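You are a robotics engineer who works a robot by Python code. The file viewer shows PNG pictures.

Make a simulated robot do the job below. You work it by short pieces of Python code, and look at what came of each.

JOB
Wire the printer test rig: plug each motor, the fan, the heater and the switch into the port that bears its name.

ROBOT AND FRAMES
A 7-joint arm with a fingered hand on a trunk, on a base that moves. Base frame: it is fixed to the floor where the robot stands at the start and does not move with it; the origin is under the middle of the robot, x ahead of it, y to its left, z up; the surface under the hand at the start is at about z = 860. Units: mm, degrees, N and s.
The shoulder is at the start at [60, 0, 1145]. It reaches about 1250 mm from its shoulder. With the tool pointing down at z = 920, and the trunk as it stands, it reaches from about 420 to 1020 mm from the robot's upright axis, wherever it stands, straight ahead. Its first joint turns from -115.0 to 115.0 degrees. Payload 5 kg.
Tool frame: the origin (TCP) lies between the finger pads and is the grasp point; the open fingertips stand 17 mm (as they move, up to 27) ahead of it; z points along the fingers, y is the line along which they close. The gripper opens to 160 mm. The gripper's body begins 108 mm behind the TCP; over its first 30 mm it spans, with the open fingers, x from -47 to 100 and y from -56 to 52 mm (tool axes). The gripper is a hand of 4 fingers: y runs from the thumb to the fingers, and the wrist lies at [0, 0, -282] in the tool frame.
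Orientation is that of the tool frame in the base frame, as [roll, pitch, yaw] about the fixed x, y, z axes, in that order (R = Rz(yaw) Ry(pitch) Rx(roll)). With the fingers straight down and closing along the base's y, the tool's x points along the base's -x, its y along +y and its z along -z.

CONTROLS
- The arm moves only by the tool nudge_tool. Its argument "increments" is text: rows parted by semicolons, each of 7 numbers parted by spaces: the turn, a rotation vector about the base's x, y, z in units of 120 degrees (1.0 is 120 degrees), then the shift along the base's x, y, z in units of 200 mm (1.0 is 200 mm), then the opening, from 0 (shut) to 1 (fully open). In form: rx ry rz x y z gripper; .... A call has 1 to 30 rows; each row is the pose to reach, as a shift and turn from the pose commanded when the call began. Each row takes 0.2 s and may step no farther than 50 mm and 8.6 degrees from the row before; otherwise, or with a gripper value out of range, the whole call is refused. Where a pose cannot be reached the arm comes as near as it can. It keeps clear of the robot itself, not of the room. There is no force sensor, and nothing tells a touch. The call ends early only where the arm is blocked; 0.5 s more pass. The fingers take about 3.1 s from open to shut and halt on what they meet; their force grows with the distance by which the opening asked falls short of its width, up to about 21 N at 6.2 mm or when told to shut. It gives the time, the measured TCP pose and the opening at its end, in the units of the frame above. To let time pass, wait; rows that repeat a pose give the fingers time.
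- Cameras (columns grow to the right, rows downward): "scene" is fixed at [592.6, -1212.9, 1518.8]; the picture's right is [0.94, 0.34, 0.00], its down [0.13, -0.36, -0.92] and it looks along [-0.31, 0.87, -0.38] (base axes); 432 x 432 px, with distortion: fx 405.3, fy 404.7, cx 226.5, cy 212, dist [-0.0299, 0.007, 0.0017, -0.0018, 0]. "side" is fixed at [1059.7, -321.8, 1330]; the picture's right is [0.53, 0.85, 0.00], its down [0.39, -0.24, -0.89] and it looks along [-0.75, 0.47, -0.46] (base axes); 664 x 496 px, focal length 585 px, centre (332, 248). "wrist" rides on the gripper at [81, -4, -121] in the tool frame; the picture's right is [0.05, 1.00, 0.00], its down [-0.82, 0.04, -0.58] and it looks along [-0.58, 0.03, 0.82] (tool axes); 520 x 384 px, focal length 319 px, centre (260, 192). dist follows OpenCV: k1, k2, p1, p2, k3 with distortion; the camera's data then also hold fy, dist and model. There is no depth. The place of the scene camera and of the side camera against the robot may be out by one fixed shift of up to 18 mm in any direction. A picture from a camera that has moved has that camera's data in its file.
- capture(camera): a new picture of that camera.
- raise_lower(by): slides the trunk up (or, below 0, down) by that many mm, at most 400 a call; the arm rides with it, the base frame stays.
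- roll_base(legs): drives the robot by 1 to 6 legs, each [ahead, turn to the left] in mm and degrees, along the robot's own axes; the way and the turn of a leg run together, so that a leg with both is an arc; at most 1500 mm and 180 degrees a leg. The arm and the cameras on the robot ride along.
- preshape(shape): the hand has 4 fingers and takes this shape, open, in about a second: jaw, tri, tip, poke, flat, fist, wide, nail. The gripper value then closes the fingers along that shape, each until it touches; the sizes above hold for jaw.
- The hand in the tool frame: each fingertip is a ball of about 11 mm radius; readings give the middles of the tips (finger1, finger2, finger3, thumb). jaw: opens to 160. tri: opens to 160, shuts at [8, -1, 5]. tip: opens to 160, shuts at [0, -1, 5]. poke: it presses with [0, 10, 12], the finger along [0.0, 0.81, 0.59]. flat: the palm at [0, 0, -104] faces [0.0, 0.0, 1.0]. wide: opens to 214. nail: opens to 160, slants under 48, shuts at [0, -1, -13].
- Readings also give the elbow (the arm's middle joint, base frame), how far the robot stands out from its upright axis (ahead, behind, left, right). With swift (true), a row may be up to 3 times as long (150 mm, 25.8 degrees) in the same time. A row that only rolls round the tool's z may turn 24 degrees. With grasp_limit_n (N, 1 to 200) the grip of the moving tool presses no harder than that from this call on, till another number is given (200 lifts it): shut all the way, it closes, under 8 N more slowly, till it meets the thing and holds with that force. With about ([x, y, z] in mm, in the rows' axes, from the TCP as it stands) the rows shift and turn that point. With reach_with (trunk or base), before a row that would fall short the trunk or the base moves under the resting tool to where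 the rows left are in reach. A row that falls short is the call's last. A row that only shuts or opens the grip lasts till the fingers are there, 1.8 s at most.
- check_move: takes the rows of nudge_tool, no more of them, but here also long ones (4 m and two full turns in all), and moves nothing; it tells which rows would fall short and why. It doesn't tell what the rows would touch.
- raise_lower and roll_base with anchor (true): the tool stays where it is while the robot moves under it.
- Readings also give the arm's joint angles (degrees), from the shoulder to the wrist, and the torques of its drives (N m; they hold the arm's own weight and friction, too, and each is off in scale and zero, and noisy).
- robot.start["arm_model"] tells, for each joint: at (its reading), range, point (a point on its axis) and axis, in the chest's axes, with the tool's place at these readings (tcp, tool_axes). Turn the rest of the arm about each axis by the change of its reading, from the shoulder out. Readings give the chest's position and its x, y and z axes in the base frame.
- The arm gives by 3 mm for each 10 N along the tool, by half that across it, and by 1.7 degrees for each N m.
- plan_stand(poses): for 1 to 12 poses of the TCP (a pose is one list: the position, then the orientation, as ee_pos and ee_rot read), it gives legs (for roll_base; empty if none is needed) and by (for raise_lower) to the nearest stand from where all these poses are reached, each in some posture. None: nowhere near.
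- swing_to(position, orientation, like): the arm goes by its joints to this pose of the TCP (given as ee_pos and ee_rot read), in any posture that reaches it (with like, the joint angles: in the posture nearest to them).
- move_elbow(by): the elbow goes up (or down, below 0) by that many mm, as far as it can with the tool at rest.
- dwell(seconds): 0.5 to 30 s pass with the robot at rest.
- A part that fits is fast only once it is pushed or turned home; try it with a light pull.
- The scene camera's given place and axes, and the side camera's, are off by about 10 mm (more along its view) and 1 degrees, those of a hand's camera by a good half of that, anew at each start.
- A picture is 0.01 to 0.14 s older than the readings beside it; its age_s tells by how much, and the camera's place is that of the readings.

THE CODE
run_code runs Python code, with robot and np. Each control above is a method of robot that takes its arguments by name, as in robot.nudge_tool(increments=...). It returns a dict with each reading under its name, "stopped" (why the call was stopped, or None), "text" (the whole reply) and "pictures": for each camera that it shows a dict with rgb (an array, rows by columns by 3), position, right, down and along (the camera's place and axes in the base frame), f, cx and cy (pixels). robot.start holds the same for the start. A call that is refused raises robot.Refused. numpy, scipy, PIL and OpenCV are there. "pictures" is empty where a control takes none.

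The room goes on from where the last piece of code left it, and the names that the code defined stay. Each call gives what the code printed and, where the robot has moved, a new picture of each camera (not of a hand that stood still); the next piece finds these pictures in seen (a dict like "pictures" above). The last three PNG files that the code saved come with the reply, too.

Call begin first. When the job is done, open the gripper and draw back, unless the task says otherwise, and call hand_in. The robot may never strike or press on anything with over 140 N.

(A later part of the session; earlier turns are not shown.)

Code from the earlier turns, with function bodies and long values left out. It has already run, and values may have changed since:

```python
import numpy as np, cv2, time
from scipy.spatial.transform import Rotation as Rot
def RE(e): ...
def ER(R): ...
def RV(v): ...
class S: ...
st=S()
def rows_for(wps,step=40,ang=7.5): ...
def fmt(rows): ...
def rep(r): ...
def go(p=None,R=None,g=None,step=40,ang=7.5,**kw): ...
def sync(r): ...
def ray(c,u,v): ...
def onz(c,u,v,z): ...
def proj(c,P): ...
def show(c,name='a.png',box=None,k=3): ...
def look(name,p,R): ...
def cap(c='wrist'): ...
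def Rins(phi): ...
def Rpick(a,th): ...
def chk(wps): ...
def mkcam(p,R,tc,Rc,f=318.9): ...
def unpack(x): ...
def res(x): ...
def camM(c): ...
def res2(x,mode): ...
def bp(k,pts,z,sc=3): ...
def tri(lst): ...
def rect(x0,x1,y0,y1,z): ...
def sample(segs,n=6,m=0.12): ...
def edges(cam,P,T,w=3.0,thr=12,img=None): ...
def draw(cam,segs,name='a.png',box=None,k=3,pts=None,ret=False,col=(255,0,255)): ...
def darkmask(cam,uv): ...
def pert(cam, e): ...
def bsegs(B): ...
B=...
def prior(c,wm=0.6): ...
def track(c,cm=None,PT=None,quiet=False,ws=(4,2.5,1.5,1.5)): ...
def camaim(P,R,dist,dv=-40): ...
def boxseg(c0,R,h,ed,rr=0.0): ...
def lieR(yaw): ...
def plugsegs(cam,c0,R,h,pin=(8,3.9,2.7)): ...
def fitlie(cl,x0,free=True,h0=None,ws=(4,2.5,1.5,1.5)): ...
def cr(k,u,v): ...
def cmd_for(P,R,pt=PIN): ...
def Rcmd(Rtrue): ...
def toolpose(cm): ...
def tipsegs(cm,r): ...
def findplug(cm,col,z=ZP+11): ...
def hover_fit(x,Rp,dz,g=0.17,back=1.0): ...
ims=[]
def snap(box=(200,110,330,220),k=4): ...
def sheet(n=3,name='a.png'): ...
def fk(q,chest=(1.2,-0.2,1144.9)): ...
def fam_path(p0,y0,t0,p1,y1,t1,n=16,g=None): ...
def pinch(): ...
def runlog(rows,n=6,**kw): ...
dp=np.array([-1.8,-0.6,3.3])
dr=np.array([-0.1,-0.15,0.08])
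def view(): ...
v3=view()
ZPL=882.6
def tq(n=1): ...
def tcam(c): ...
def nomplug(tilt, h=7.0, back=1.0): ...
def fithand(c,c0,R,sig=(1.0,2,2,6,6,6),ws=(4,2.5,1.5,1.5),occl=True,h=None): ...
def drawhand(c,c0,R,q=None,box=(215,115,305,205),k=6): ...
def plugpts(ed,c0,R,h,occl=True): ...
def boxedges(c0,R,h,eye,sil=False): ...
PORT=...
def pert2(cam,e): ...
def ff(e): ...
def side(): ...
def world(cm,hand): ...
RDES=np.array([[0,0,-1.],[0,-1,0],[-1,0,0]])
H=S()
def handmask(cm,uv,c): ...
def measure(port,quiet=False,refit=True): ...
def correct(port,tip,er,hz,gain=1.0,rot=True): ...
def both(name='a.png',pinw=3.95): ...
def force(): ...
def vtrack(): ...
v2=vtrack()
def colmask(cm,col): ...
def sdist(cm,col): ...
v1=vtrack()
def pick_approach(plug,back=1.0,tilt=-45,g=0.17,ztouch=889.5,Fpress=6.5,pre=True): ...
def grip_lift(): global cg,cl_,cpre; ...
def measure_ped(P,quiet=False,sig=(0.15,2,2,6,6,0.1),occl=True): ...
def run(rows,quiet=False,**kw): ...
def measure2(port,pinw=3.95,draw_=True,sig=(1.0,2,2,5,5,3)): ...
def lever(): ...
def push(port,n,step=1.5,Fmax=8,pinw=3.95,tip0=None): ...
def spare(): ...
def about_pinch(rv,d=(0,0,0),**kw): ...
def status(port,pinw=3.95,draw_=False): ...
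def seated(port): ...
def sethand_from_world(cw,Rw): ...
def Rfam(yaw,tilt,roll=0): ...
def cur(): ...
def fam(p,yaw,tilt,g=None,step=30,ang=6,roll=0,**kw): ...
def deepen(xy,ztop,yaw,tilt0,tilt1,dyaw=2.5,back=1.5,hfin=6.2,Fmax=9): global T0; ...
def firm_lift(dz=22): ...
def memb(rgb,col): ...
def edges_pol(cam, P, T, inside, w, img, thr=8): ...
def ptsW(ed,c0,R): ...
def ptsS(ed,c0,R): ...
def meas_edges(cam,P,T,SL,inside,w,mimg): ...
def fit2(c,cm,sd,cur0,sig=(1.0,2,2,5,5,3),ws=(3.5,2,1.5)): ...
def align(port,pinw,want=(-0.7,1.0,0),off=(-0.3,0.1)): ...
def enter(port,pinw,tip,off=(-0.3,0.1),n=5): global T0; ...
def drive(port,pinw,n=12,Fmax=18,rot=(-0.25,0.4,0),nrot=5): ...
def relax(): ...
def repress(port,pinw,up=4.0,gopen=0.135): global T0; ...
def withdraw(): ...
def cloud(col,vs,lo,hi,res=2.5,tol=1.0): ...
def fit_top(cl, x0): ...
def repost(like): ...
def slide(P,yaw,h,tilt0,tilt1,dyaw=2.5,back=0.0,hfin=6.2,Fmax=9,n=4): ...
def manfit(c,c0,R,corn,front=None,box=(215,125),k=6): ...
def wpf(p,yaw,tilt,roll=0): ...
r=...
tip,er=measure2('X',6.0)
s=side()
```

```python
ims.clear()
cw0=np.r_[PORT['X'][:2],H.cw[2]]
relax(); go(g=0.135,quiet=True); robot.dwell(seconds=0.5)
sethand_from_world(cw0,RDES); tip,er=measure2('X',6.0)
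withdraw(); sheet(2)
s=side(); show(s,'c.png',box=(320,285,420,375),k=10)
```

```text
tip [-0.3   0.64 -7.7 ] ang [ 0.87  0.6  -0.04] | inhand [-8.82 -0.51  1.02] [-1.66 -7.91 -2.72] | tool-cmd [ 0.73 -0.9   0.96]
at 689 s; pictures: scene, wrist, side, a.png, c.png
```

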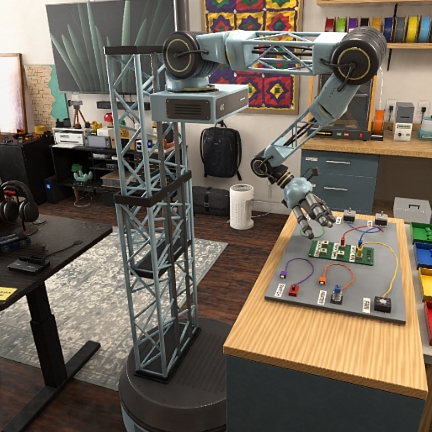

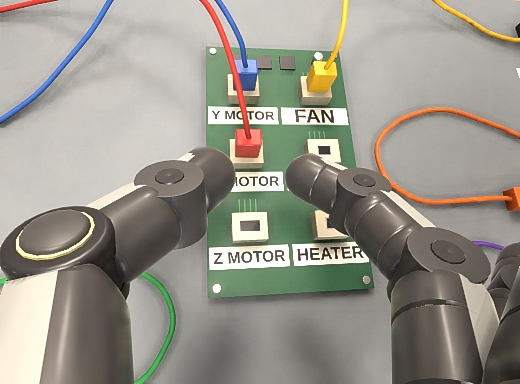

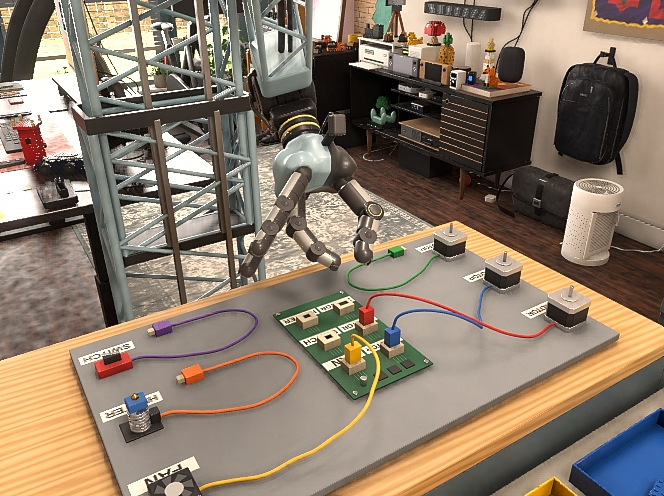

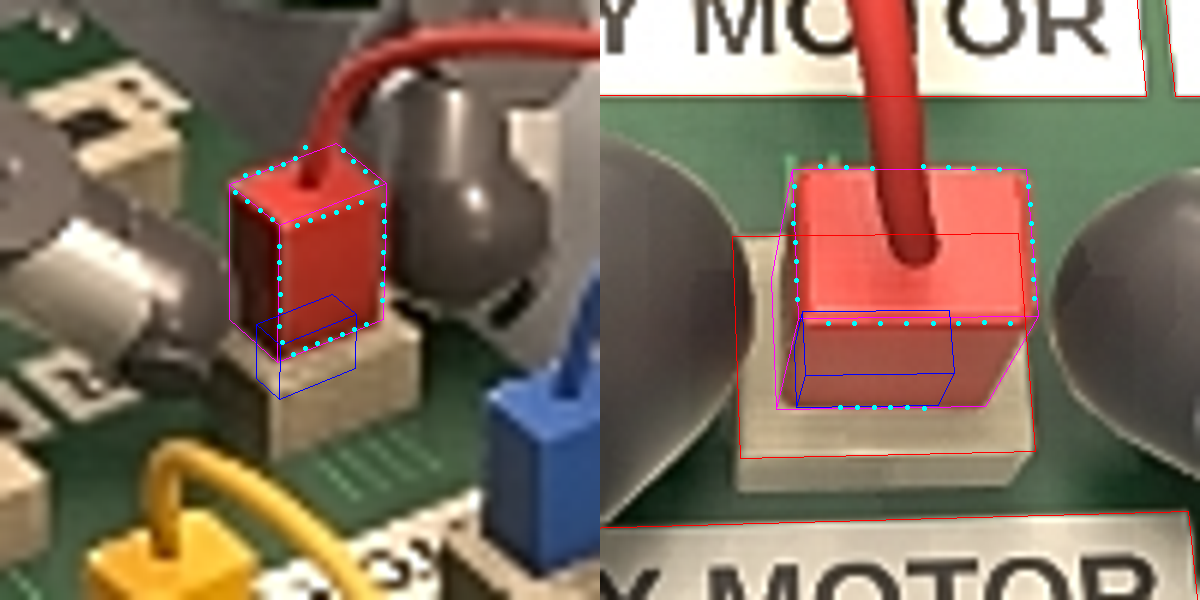

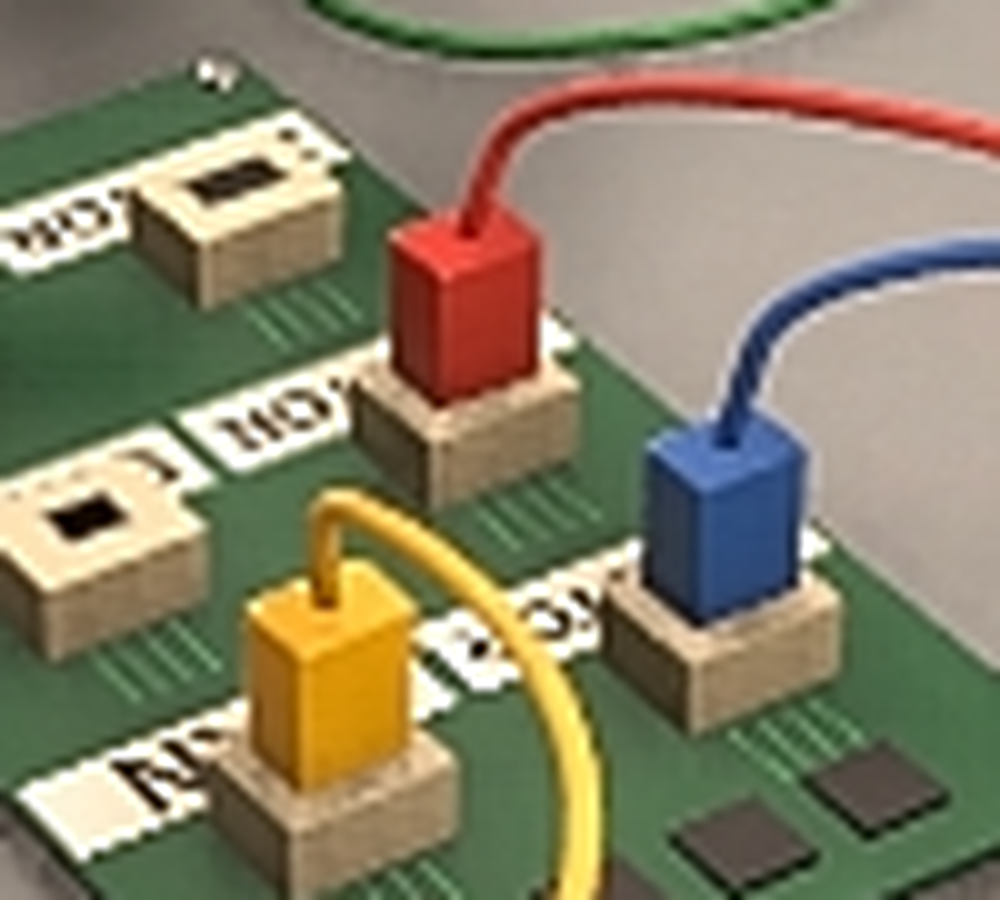

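```python
print(B)
fam([500,20,1020],0,38,g=0.2,step=20,ang=4,quiet=True)
fam([480,-110,1010],0,33,step=25,quiet=True); v1=vtrack(); show(v1,'a.png',k=2)
r=fam([480,-200,985],0,30,step=25,quiet=True); v2=view(); show(v2,'b.png',k=2); print(r['joint angles'])
r=fam([540,-215,985],0,22,step=25,quiet=True); v3=view(); show(v3,'c.png',k=2); print(r['joint angles'])
```

```text
[500.6   54.59   7.15  28.76 895.7  883.91   9.37  11.84 -26.99 -11.91   1.39  56.28 456.02 654.42  57.62]
!!! 10.643560099015305 t: 690.7
ee_pos: [498.2, 22.4, 1014.1]
ee_rot: [179.1, -40.4, -0.3]
finger_gap: 31.3
shape: tip
fingertips: [[29.9, 125.0, -14.9], [0.3, 26.5, 6.1], [-29.6, 125.8, -14.6], [0.2, -27.6, 3.8]]
joint angles: [18.1, 70.8, 18.5, 146.5, 7.0, -76.5, 68.3]
joint torques: [0.08, -25.11, 3.54, 6.74, -0.4, -1.3, 0.04]
elbow: [527.5, -138.6, 1609.2]
out of reach, approached as far as the arm can: row 5 (row 5: joint 4 at its end (1 is at the shoulder); short by 10.0 mm and 3.0 degrees)
joints allow a turn about the tool's z of: [140.0, -240.0]
trunk travel left (down, up): [-835.0, 155.0]
robot x, y, heading: [3.7, -2.1, 0.2]
stands out: [614.0, 310.0, 350.0, 350.0]
chest position: [0.9, 0.4, 1483.0]
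chest axes: [[1.0, 0.0001, -0.0002], [-0.0001, 1.0, 0.0001], [0.0002, -0.0001, 1.0]]
Traceback (most recent call last):
  File "code100", line 3, in <module>
    fam([500,20,1020],0,38,g=0.2,step=20,ang=4,quiet=True)
    ~~~^^^^^^^^^^^^^^^^^^^^^^^^^^^^^^^^^^^^^^^^^^^^^^^^^^^
  File "code54", line 12, in fam
    return run(rows_for(wp,step=49,ang=8.5),**kw)
  File "code41", line 10, in run
    print('!!!',err,r['text']); raise RuntimeError('stopped')
                                ^^^^^^^^^^^^^^^^^^^^^^^^^^^^^
RuntimeError: stopped
at 691 s; pictures: scene, wrist, side
```

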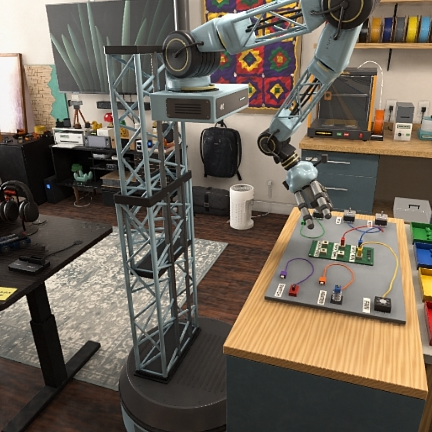

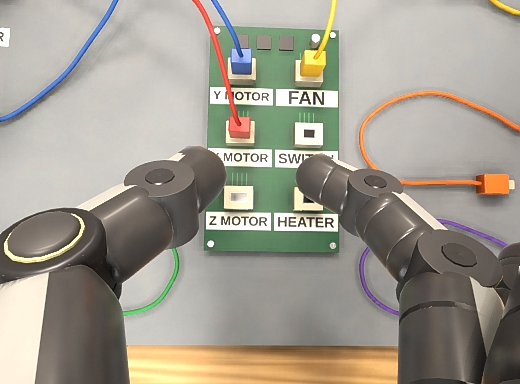

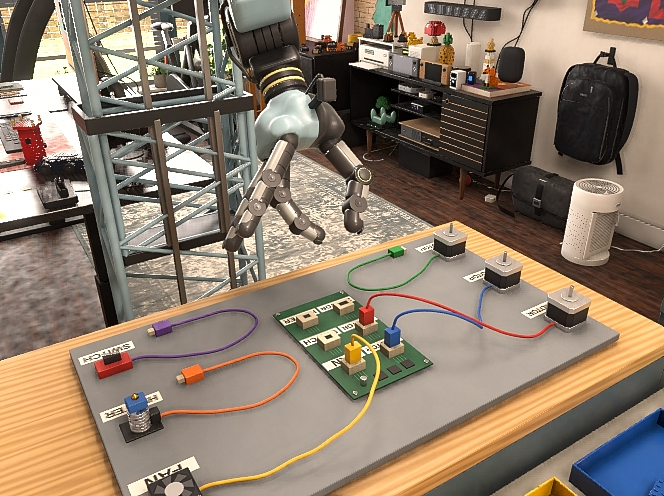

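```python
r=st.last
st.p=np.array(r['ee_pos'])-dp; st.R=RV(-dr)@RE(r['ee_rot']); print(cur())
errs=[]
def logerr():
    r=robot.dwell(seconds=0.5); e=np.array(r['ee_pos'])-st.p; er=Rot.from_matrix(RE(r['ee_rot'])@st.R.T).as_rotvec(degrees=True); errs.append(np.r_[e,er]); print(errs[-1],r['joint angles'])
fam([540,0,1005],0,30,step=20,ang=4,quiet=True); logerr()
cm=vtrack(); p_,R_=toolpose(cm); print(p_-st.p, Rot.from_matrix(R_@st.R.T).as_rotvec(degrees=True))
fam([530,-60,1000],0,28,step=20,ang=4,quiet=True); logerr()
v1=vtrack(); p_,R_=toolpose(v1); print(p_-st.p, Rot.from_matrix(R_@st.R.T).as_rotvec(degrees=True)); show(v1,'a.png',k=2)
```

```text
(array([ 501.64,   23.  , 1010.06]), np.float64(-0.8833357347111401), np.float64(40.40348900542718), np.float64(0.6853726366634656))
[-1.95 -0.1   4.91 -0.36 -0.15  0.03] [20.3, 61.7, 18.5, 140.8, 11.0, -51.6, 65.1]
track [ 0.39 -0.24  1.47 -0.11 -0.15  0.02] 267 med 0.11713807528603748
[-1.57 -0.34  5.81] [-0.36 -0.36  0.07]
[-3.01 -2.5   3.22 -0.01 -0.05  0.23] [27.3, 60.6, 15.3, 140.2, 3.8, -46.2, 63.8]
track [ 0.7  -0.46  1.6  -0.08  0.01 -0.08] 228 med 0.1508683897683475
[-1.83 -2.14  4.67] [-0.08 -0.08  0.11]
at 695 s; pictures: scene, wrist, side, a.png
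```

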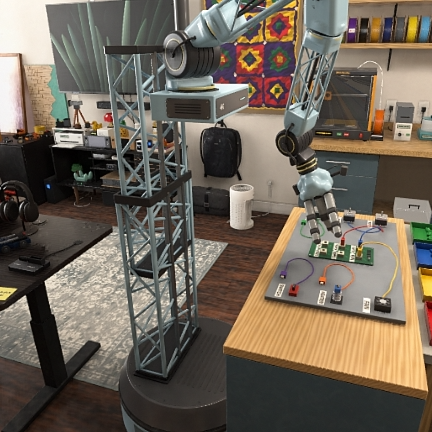

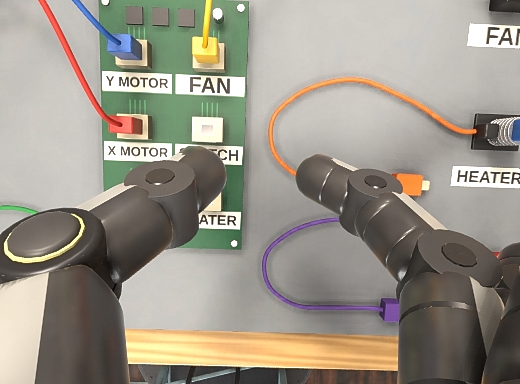

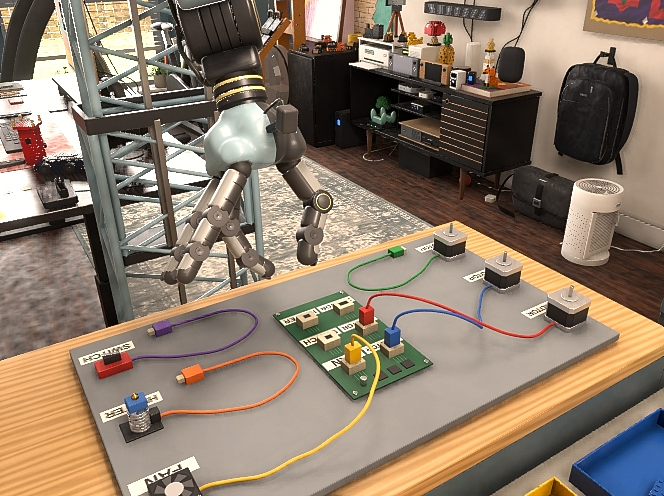

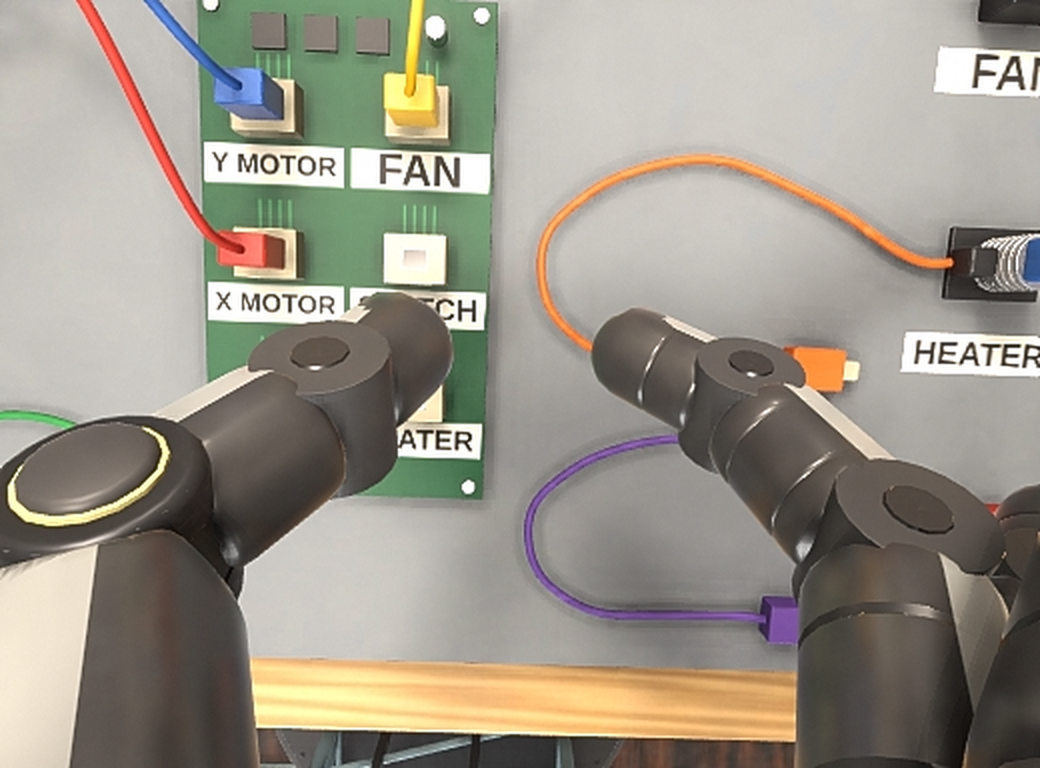

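```python
r=fam([530,-200,990],0,22,step=25,ang=4,quiet=True); v2=view(); show(v2,'a.png',k=2); print(r['joint angles'])
r=fam([545,-255,980],0,5,step=20,ang=4,quiet=True); v3=view(); show(v3,'b.png',k=2); print(r['joint angles'])
r=fam([440,-190,975],0,0,step=20,ang=4,quiet=True); v4=view(); show(v4,'c.png',k=2); print(r['joint angles'])
```

```text
[40.3, 57.6, 10.8, 131.8, -8.3, -27.2, 62.0]
[32.2, 56.6, 3.3, 117.8, -2.7, 1.5, 62.1]
[27.0, 56.0, 0.2, 130.9, 0.3, -7.3, 62.7]
at 701 s; pictures: scene, wrist, side, a.png, b.png, c.png
```

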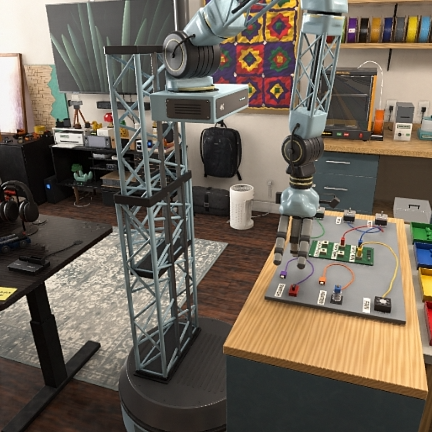

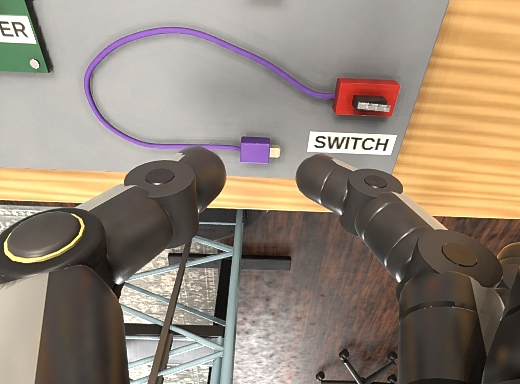

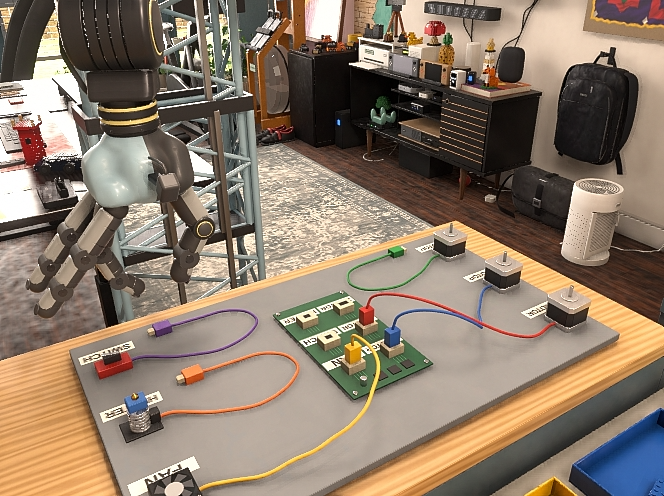

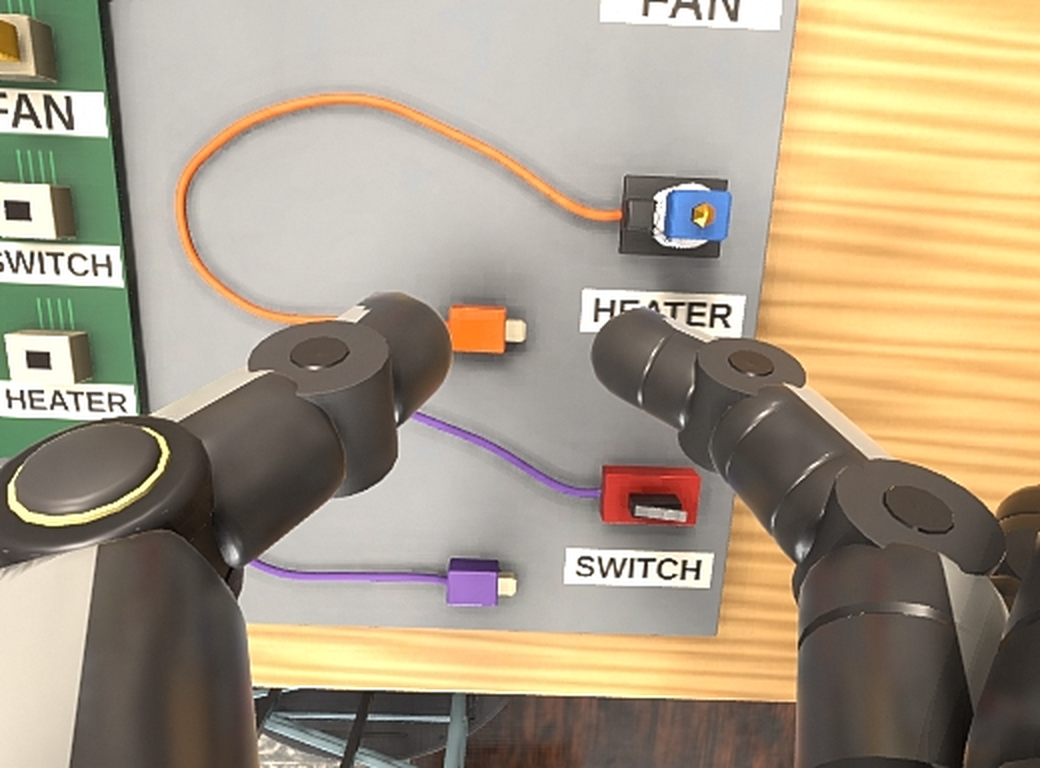

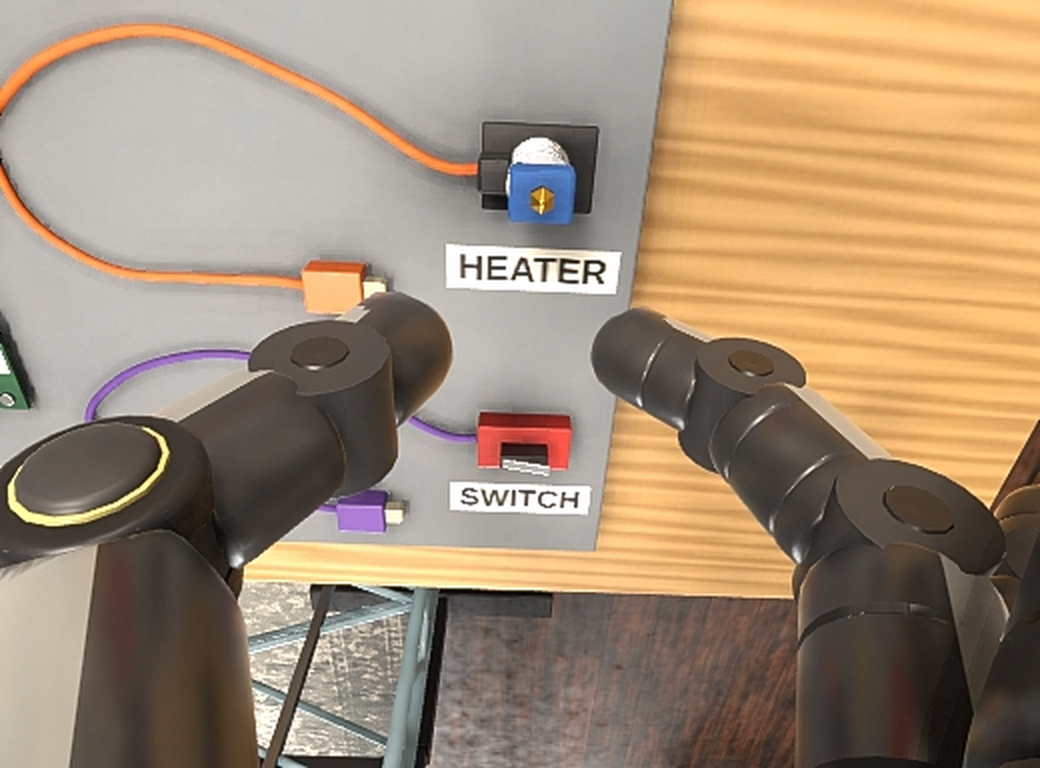

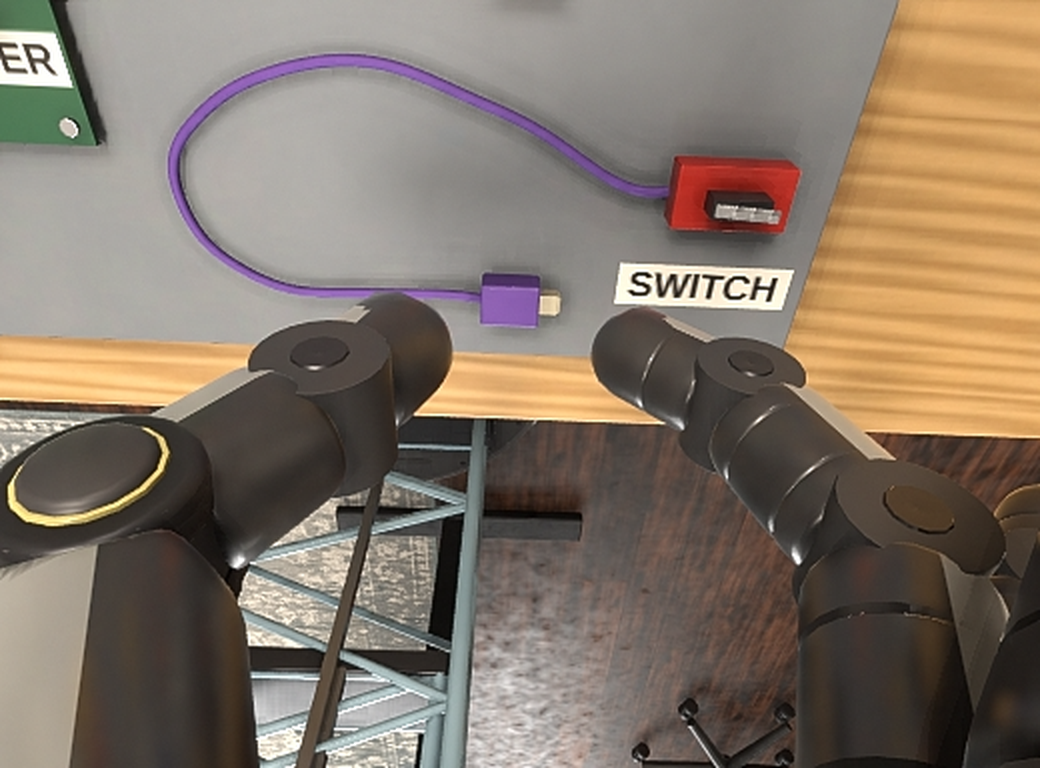

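```python
po=fit_top([v2,v3],[516,-190,-90]); pp=fit_top([v2,v4],[406,-188,-90]); print(po,pp)
for v in (v2,v3): print(fit_top([v],[516,-190,-90]))
for v in (v2,v4): print(fit_top([v],[406,-188,-90]))
print('corner',onz(v2,716/2,635/2,877),onz(v3,596/2,549/2,877),onz(v4,785/2,347/2,877))
ims.clear()
ims.append(draw(v2,[],box=(320,80,380,140),k=8,ret=True)); ims.append(draw(v3,[],box=(240,65,300,125),k=8,ret=True)); ims.append(draw(side(),[],box=(105,380,165,440),k=8,ret=True))
ims.append(draw(v2,[],box=(330,285,390,345),k=8,ret=True)); ims.append(draw(v3,[],box=(270,245,330,305),k=8,ret=True)); ims.append(draw(v4,[],box=(360,140,420,200),k=8,ret=True)); sheet(3)
for uv in [(660,192),(600,178),(520,120),(420,75),(340,60),(250,80),(175,160)]: print(onz(v4,uv[0]/2,uv[1]/2,879).round(0),end=' ')
```

```text
[ 518.04 -187.55  882.6   -89.73] [ 405.31 -188.22  882.6   -93.42]
[ 517.78 -187.64  882.6   -90.54]
[ 518.19 -187.46  882.6   -88.76]
[ 405.81 -188.43  882.6   -90.2 ]
[ 404.71 -188.7   882.6   -90.37]
corner [ 379.35 -300.05  877.  ] [ 380.8  -301.02  877.  ] [ 385.08 -301.7   877.  ]
[ 447. -239.  879.] [ 451. -218.  879.] [ 469. -190.  879.] [ 481. -158.  879.] [ 484. -133.  879.] [ 477. -104.  879.] [451. -74. 879.]
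at 701 s; pictures: a.png
```

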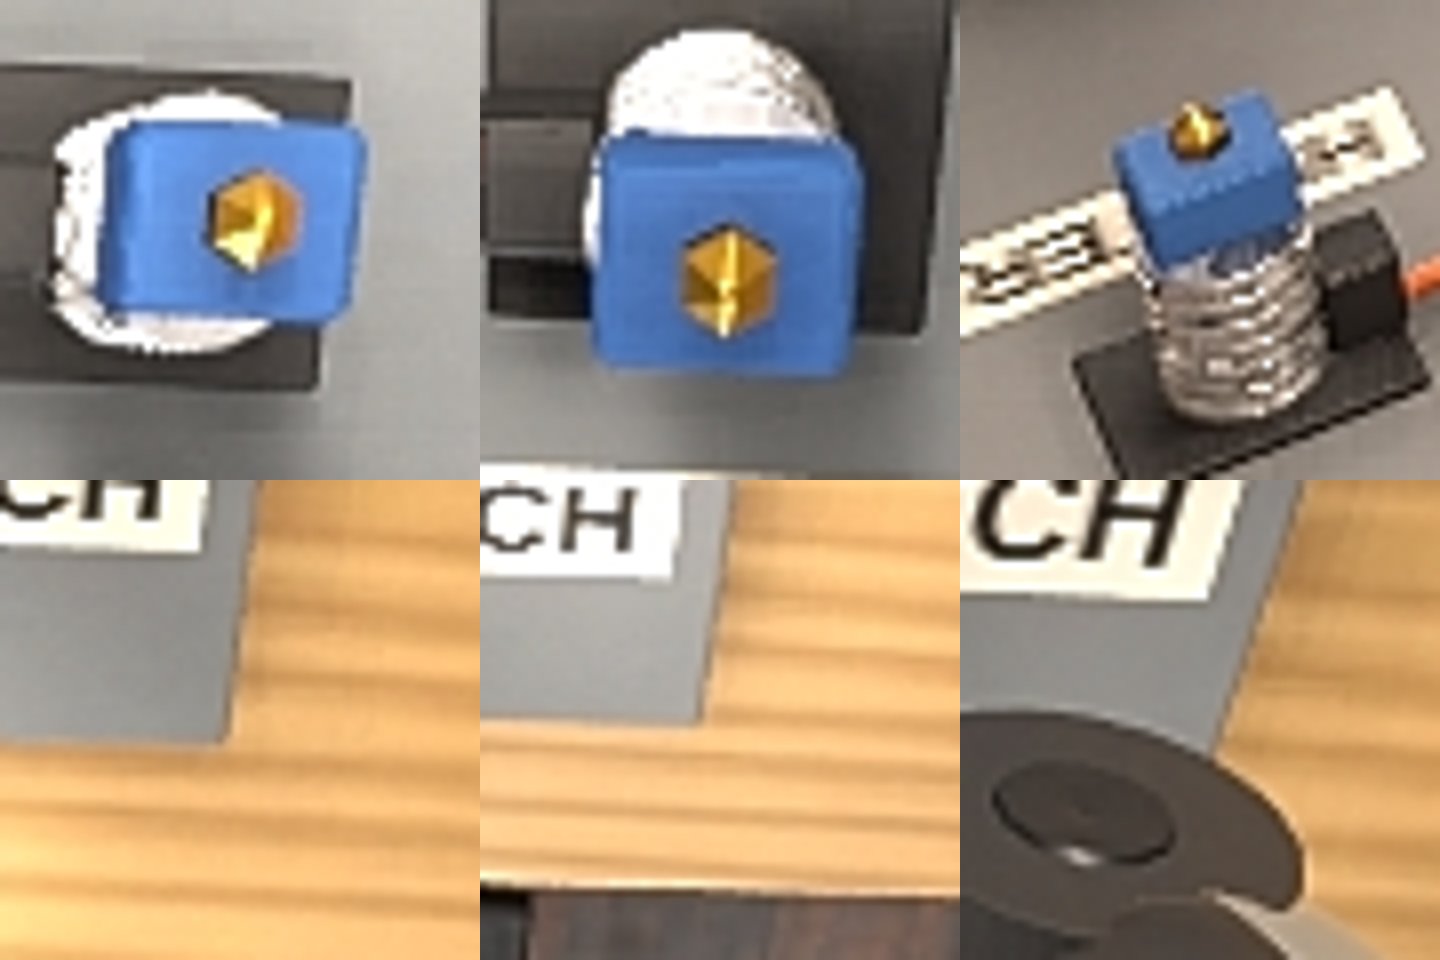

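```python
NOZ=tri([(v2,320+268/8,80+222/8),(v3,240+(728-480)/8,65+292/8),(side(),105+(1192-960)/8,380+103/8)]); print('nozzle',NOZ)
CORN=np.array([379.4,-300.4,877])
path=[([480,-190,990],10,-15),([510,-190,990],45,-28),([518,-188,975],90,-41)]
chk([wpf(*p) for p in path]+[wpf([518,-188,889],90,-41)])
for p in path:
    r=fam(*p,step=20,ang=5,g=0.17,quiet=True); print(r['joint angles'])
```

```text
nozzle [ 564.09 -261.33  926.38]
every row is in reach
fingertips at the last pose, as now bent (base frame): [[644.0, -153.0, 885.0], [545.0, -189.0, 889.0], [644.0, -198.0, 924.0], [491.0, -188.0, 891.0]]
[13.5, 56.1, -7.4, 118.9, -2.8, 18.3, 64.1]
[-2.9, 60.9, -15.0, 113.2, -19.1, 25.8, 56.7]
[-36.6, 76.7, -37.2, 121.9, -35.9, 2.2, 56.8]
at 707 s; pictures: scene, wrist, side
```

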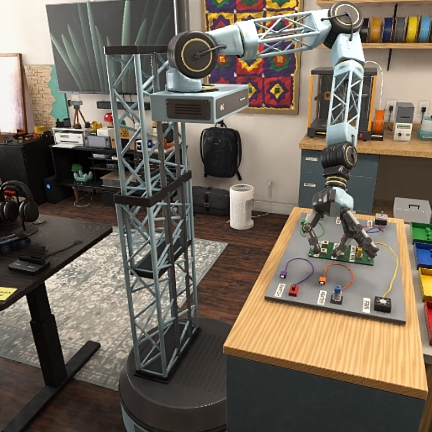

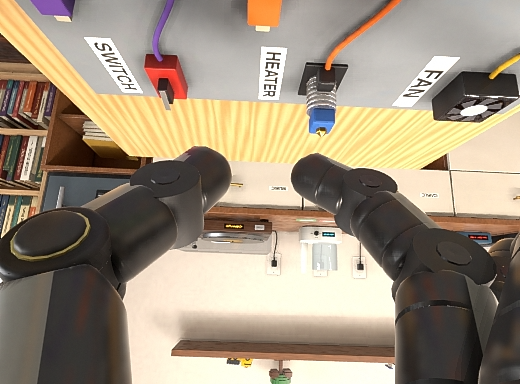

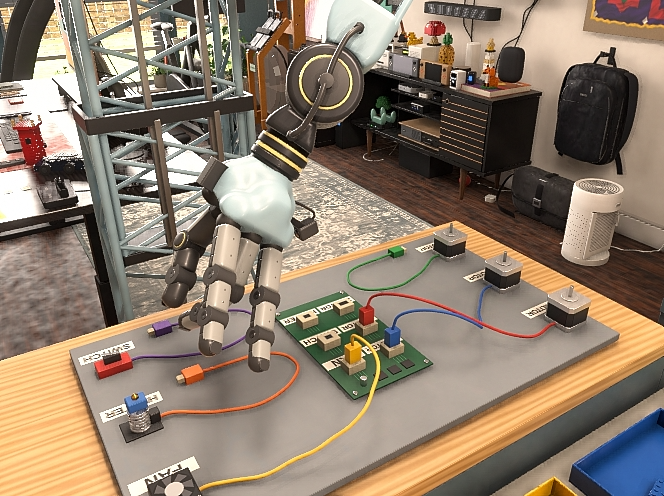

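```python
ims.clear(); H.col='orange'
po=np.array([518.0,-187.6,ZPL,-89.7])
t,yaw=pick_approach(po,tilt=-41,Fpress=4,back=0.5,g=0.16,ztouch=890.0); print(st.last['joint angles'])
snap(box=(200,100,330,210)); sheet(2)
s=side(); show(s,'c.png',box=(90,260,420,450),k=4)
```

```text
plug rel pinch (a,w,z) -1.6569194462043355 -0.9221501028579365 -18.4910677251047 yaw -0.6392955674839271 ee-cmd [ 0.62 -1.98 -0.3 ]
   2.5 [-0.03 -0.08 -0.08] F 0.4 896.8
   1.5 [-0.14  0.06 -0.1 ] F 0.3 896.3
   0.5 [ 0.01 -0.   -0.02] F 0.0 894.8
   -0.5 [ 0.02 -0.09  0.05] F 0.5 895.0
   -1.5 [ 0.01 -0.63 -0.14] F 3.3 894.8
   -2.5 [ 0.11 -1.32  0.01] F 7.0 894.1
[-36.9, 86.9, -35.0, 114.8, -31.7, 0.8, 58.8]
at 721 s; pictures: scene, wrist, side, a.png, c.png
```

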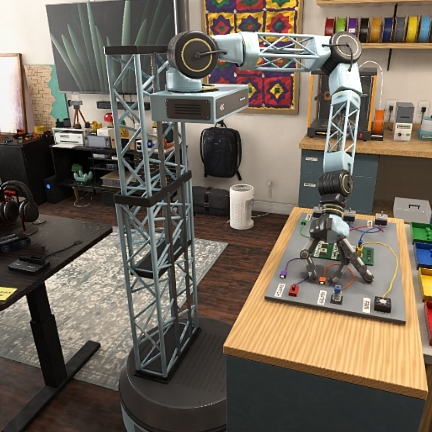

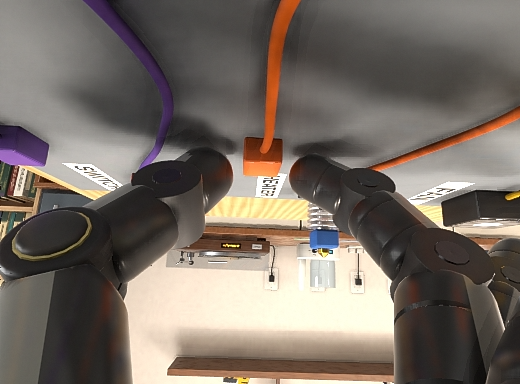

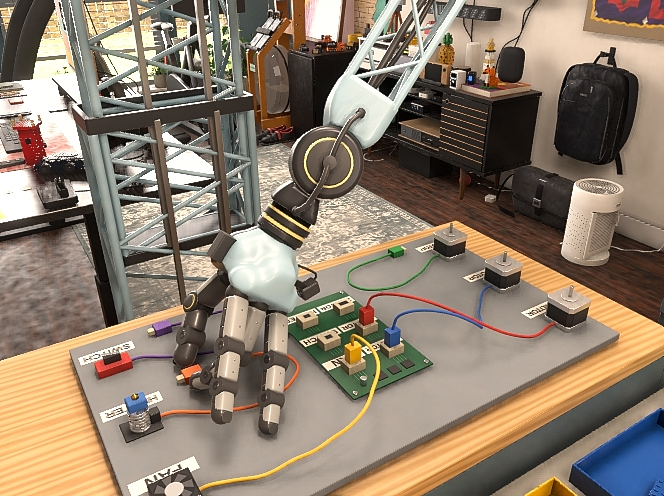

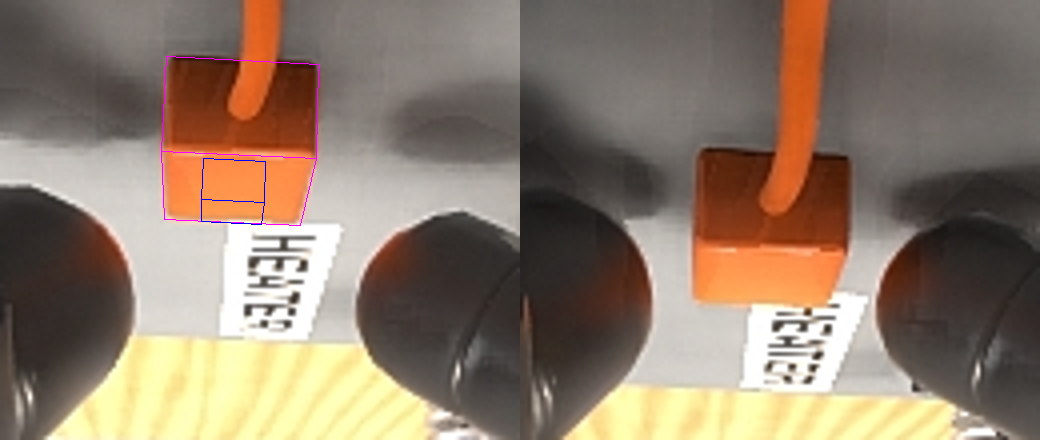

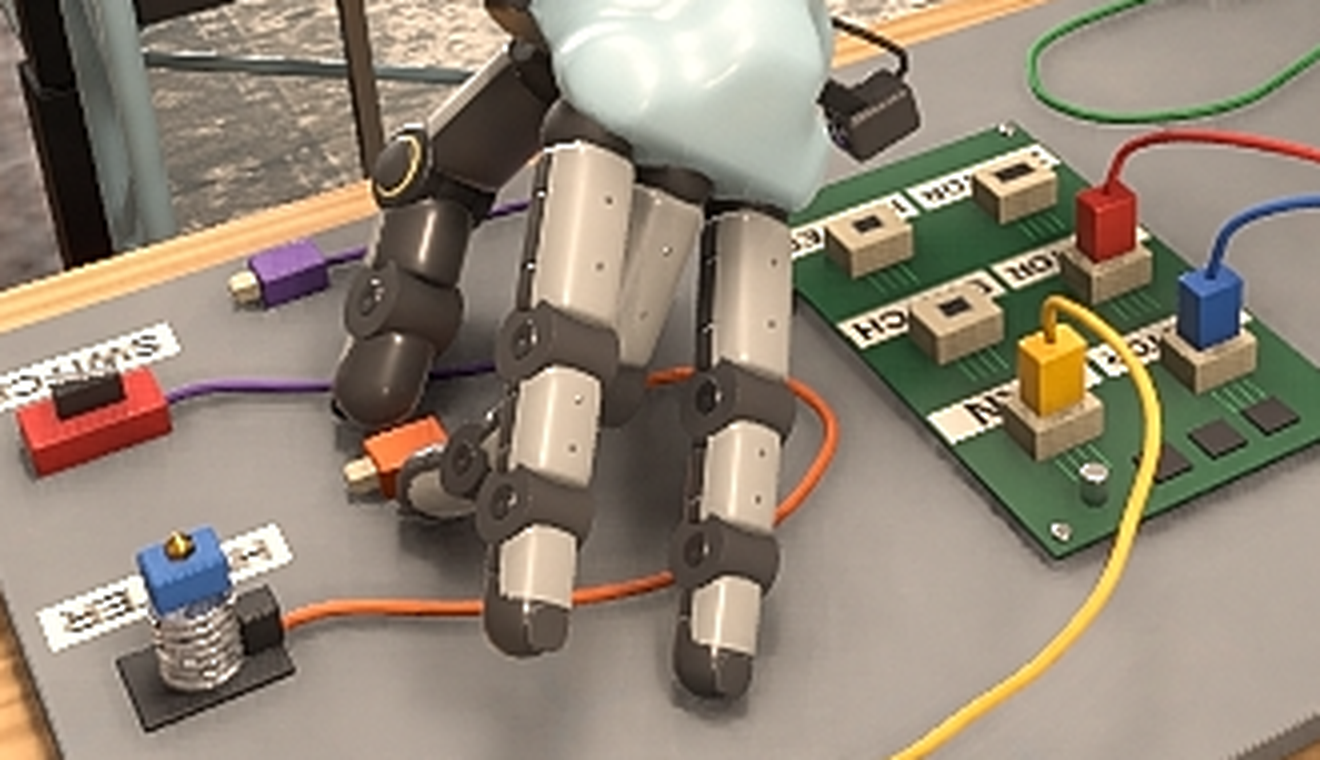

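```python
ims.clear(); grip_lift(); ims.pop(0)
p0,y0,t0,_=cur(); print(p0)
fam(p0+[0,0,8],y0,t0,step=3,quiet=True)
fam(p0+[0,-20,8],y0,t0,step=4,quiet=True); snap(); print(st.last['finger_gap']); sheet(3)
s=side(); show(s,'c.png',box=(90,260,420,450),k=4)
```

```text
10.2 [[30.9, 110.1, -4.2], [-0.1, 15.2, 6.8], [-30.0, 109.8, -2.7], [-0.5, -19.2, 3.7]]
[ 517.08 -187.1   897.5 ]
10.2
at 728 s; pictures: scene, wrist, side, a.png, c.png
```

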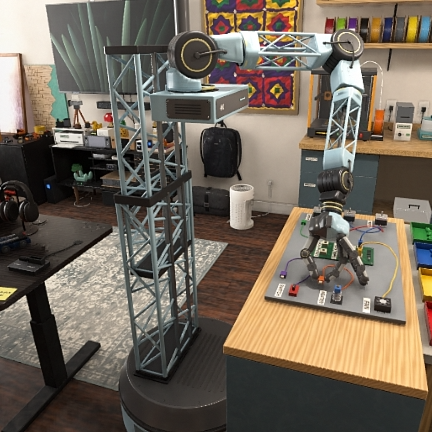

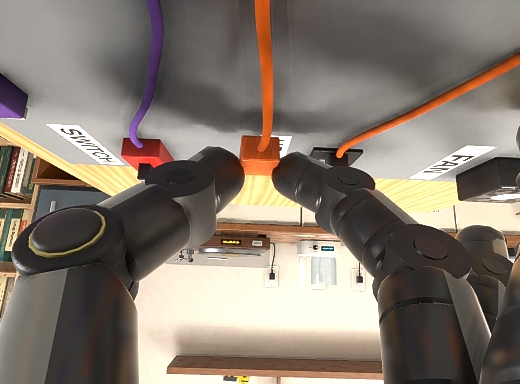

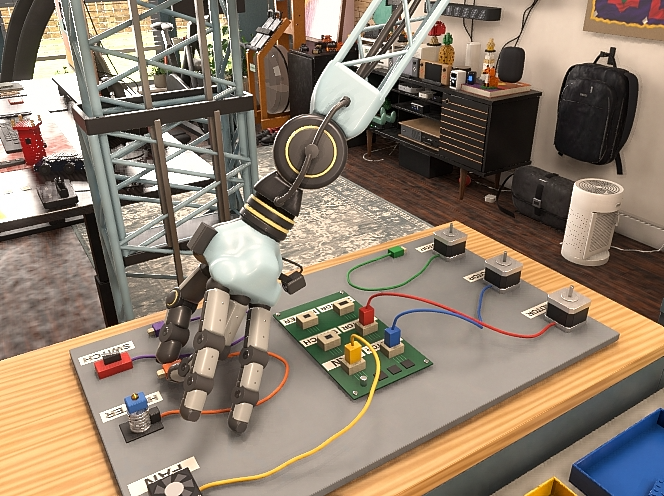

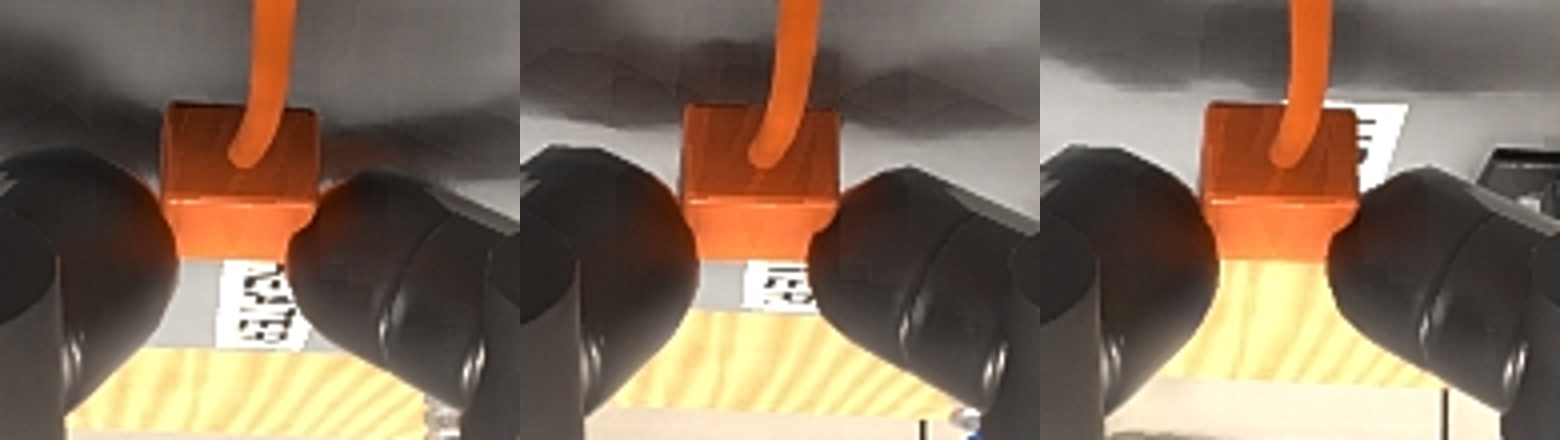

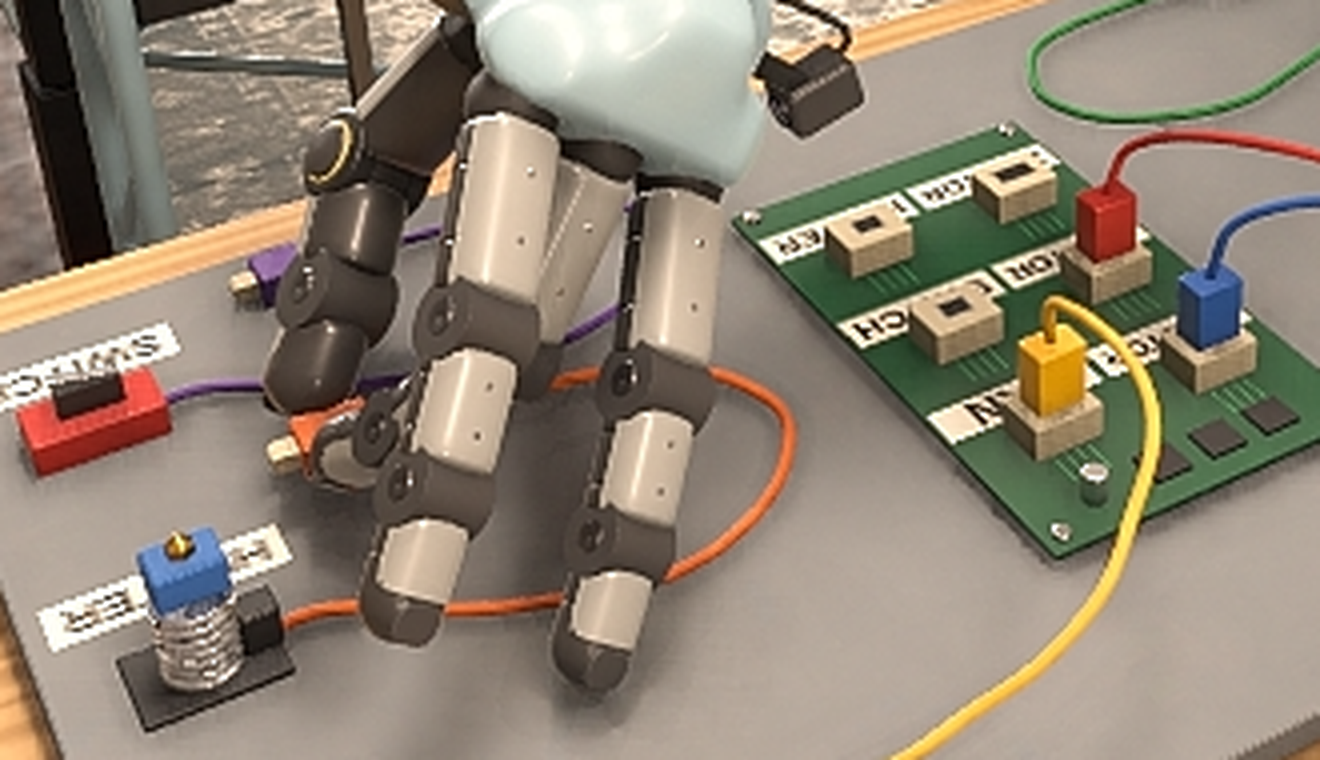

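```python
ims.clear()
fam([517,-228,905.5],y0,t0,step=4,quiet=True); T0=tq(2)
fam([517,-228,899],y0,-39,step=3,quiet=True); print((tq(1)-T0)[4:])
go(g=0.0,grasp_limit_n=1,quiet=True); r=robot.dwell(seconds=1); print(r['fingertips']); snap()
for z in (896,893,891):
    r=fam([517,-228,z],y0,-39,step=3,quiet=True); d=tq(1)-T0; print(z,d[4:],r['fingertips'][0])
    if abs(d[5])>1.2: break
snap()
go(g=0.16,quiet=True); robot.dwell(seconds=0.5); snap()
fam([517,-228,910],y0,-39,step=5,quiet=True); fam([510,-222,960],y0,-39,step=15,quiet=True); sheet(3)
s=side(); show(s,'c.png',box=(90,260,420,450),k=4)
```

```text
[ 0.04 -0.18 -0.04]
[[30.1, 120.2, -9.7], [0.2, 15.7, 6.5], [-29.9, 117.3, -8.1], [-0.5, -19.2, 3.7]]
896 [ 0.08 -0.06  0.02] [29.5, 119.5, -11.5]
893 [ 0.08 -0.2   0.02] [29.6, 119.6, -10.9]
891 [ 0.02 -0.16  0.04] [29.6, 119.4, -12.3]
at 742 s; pictures: scene, wrist, side, a.png, c.png
```

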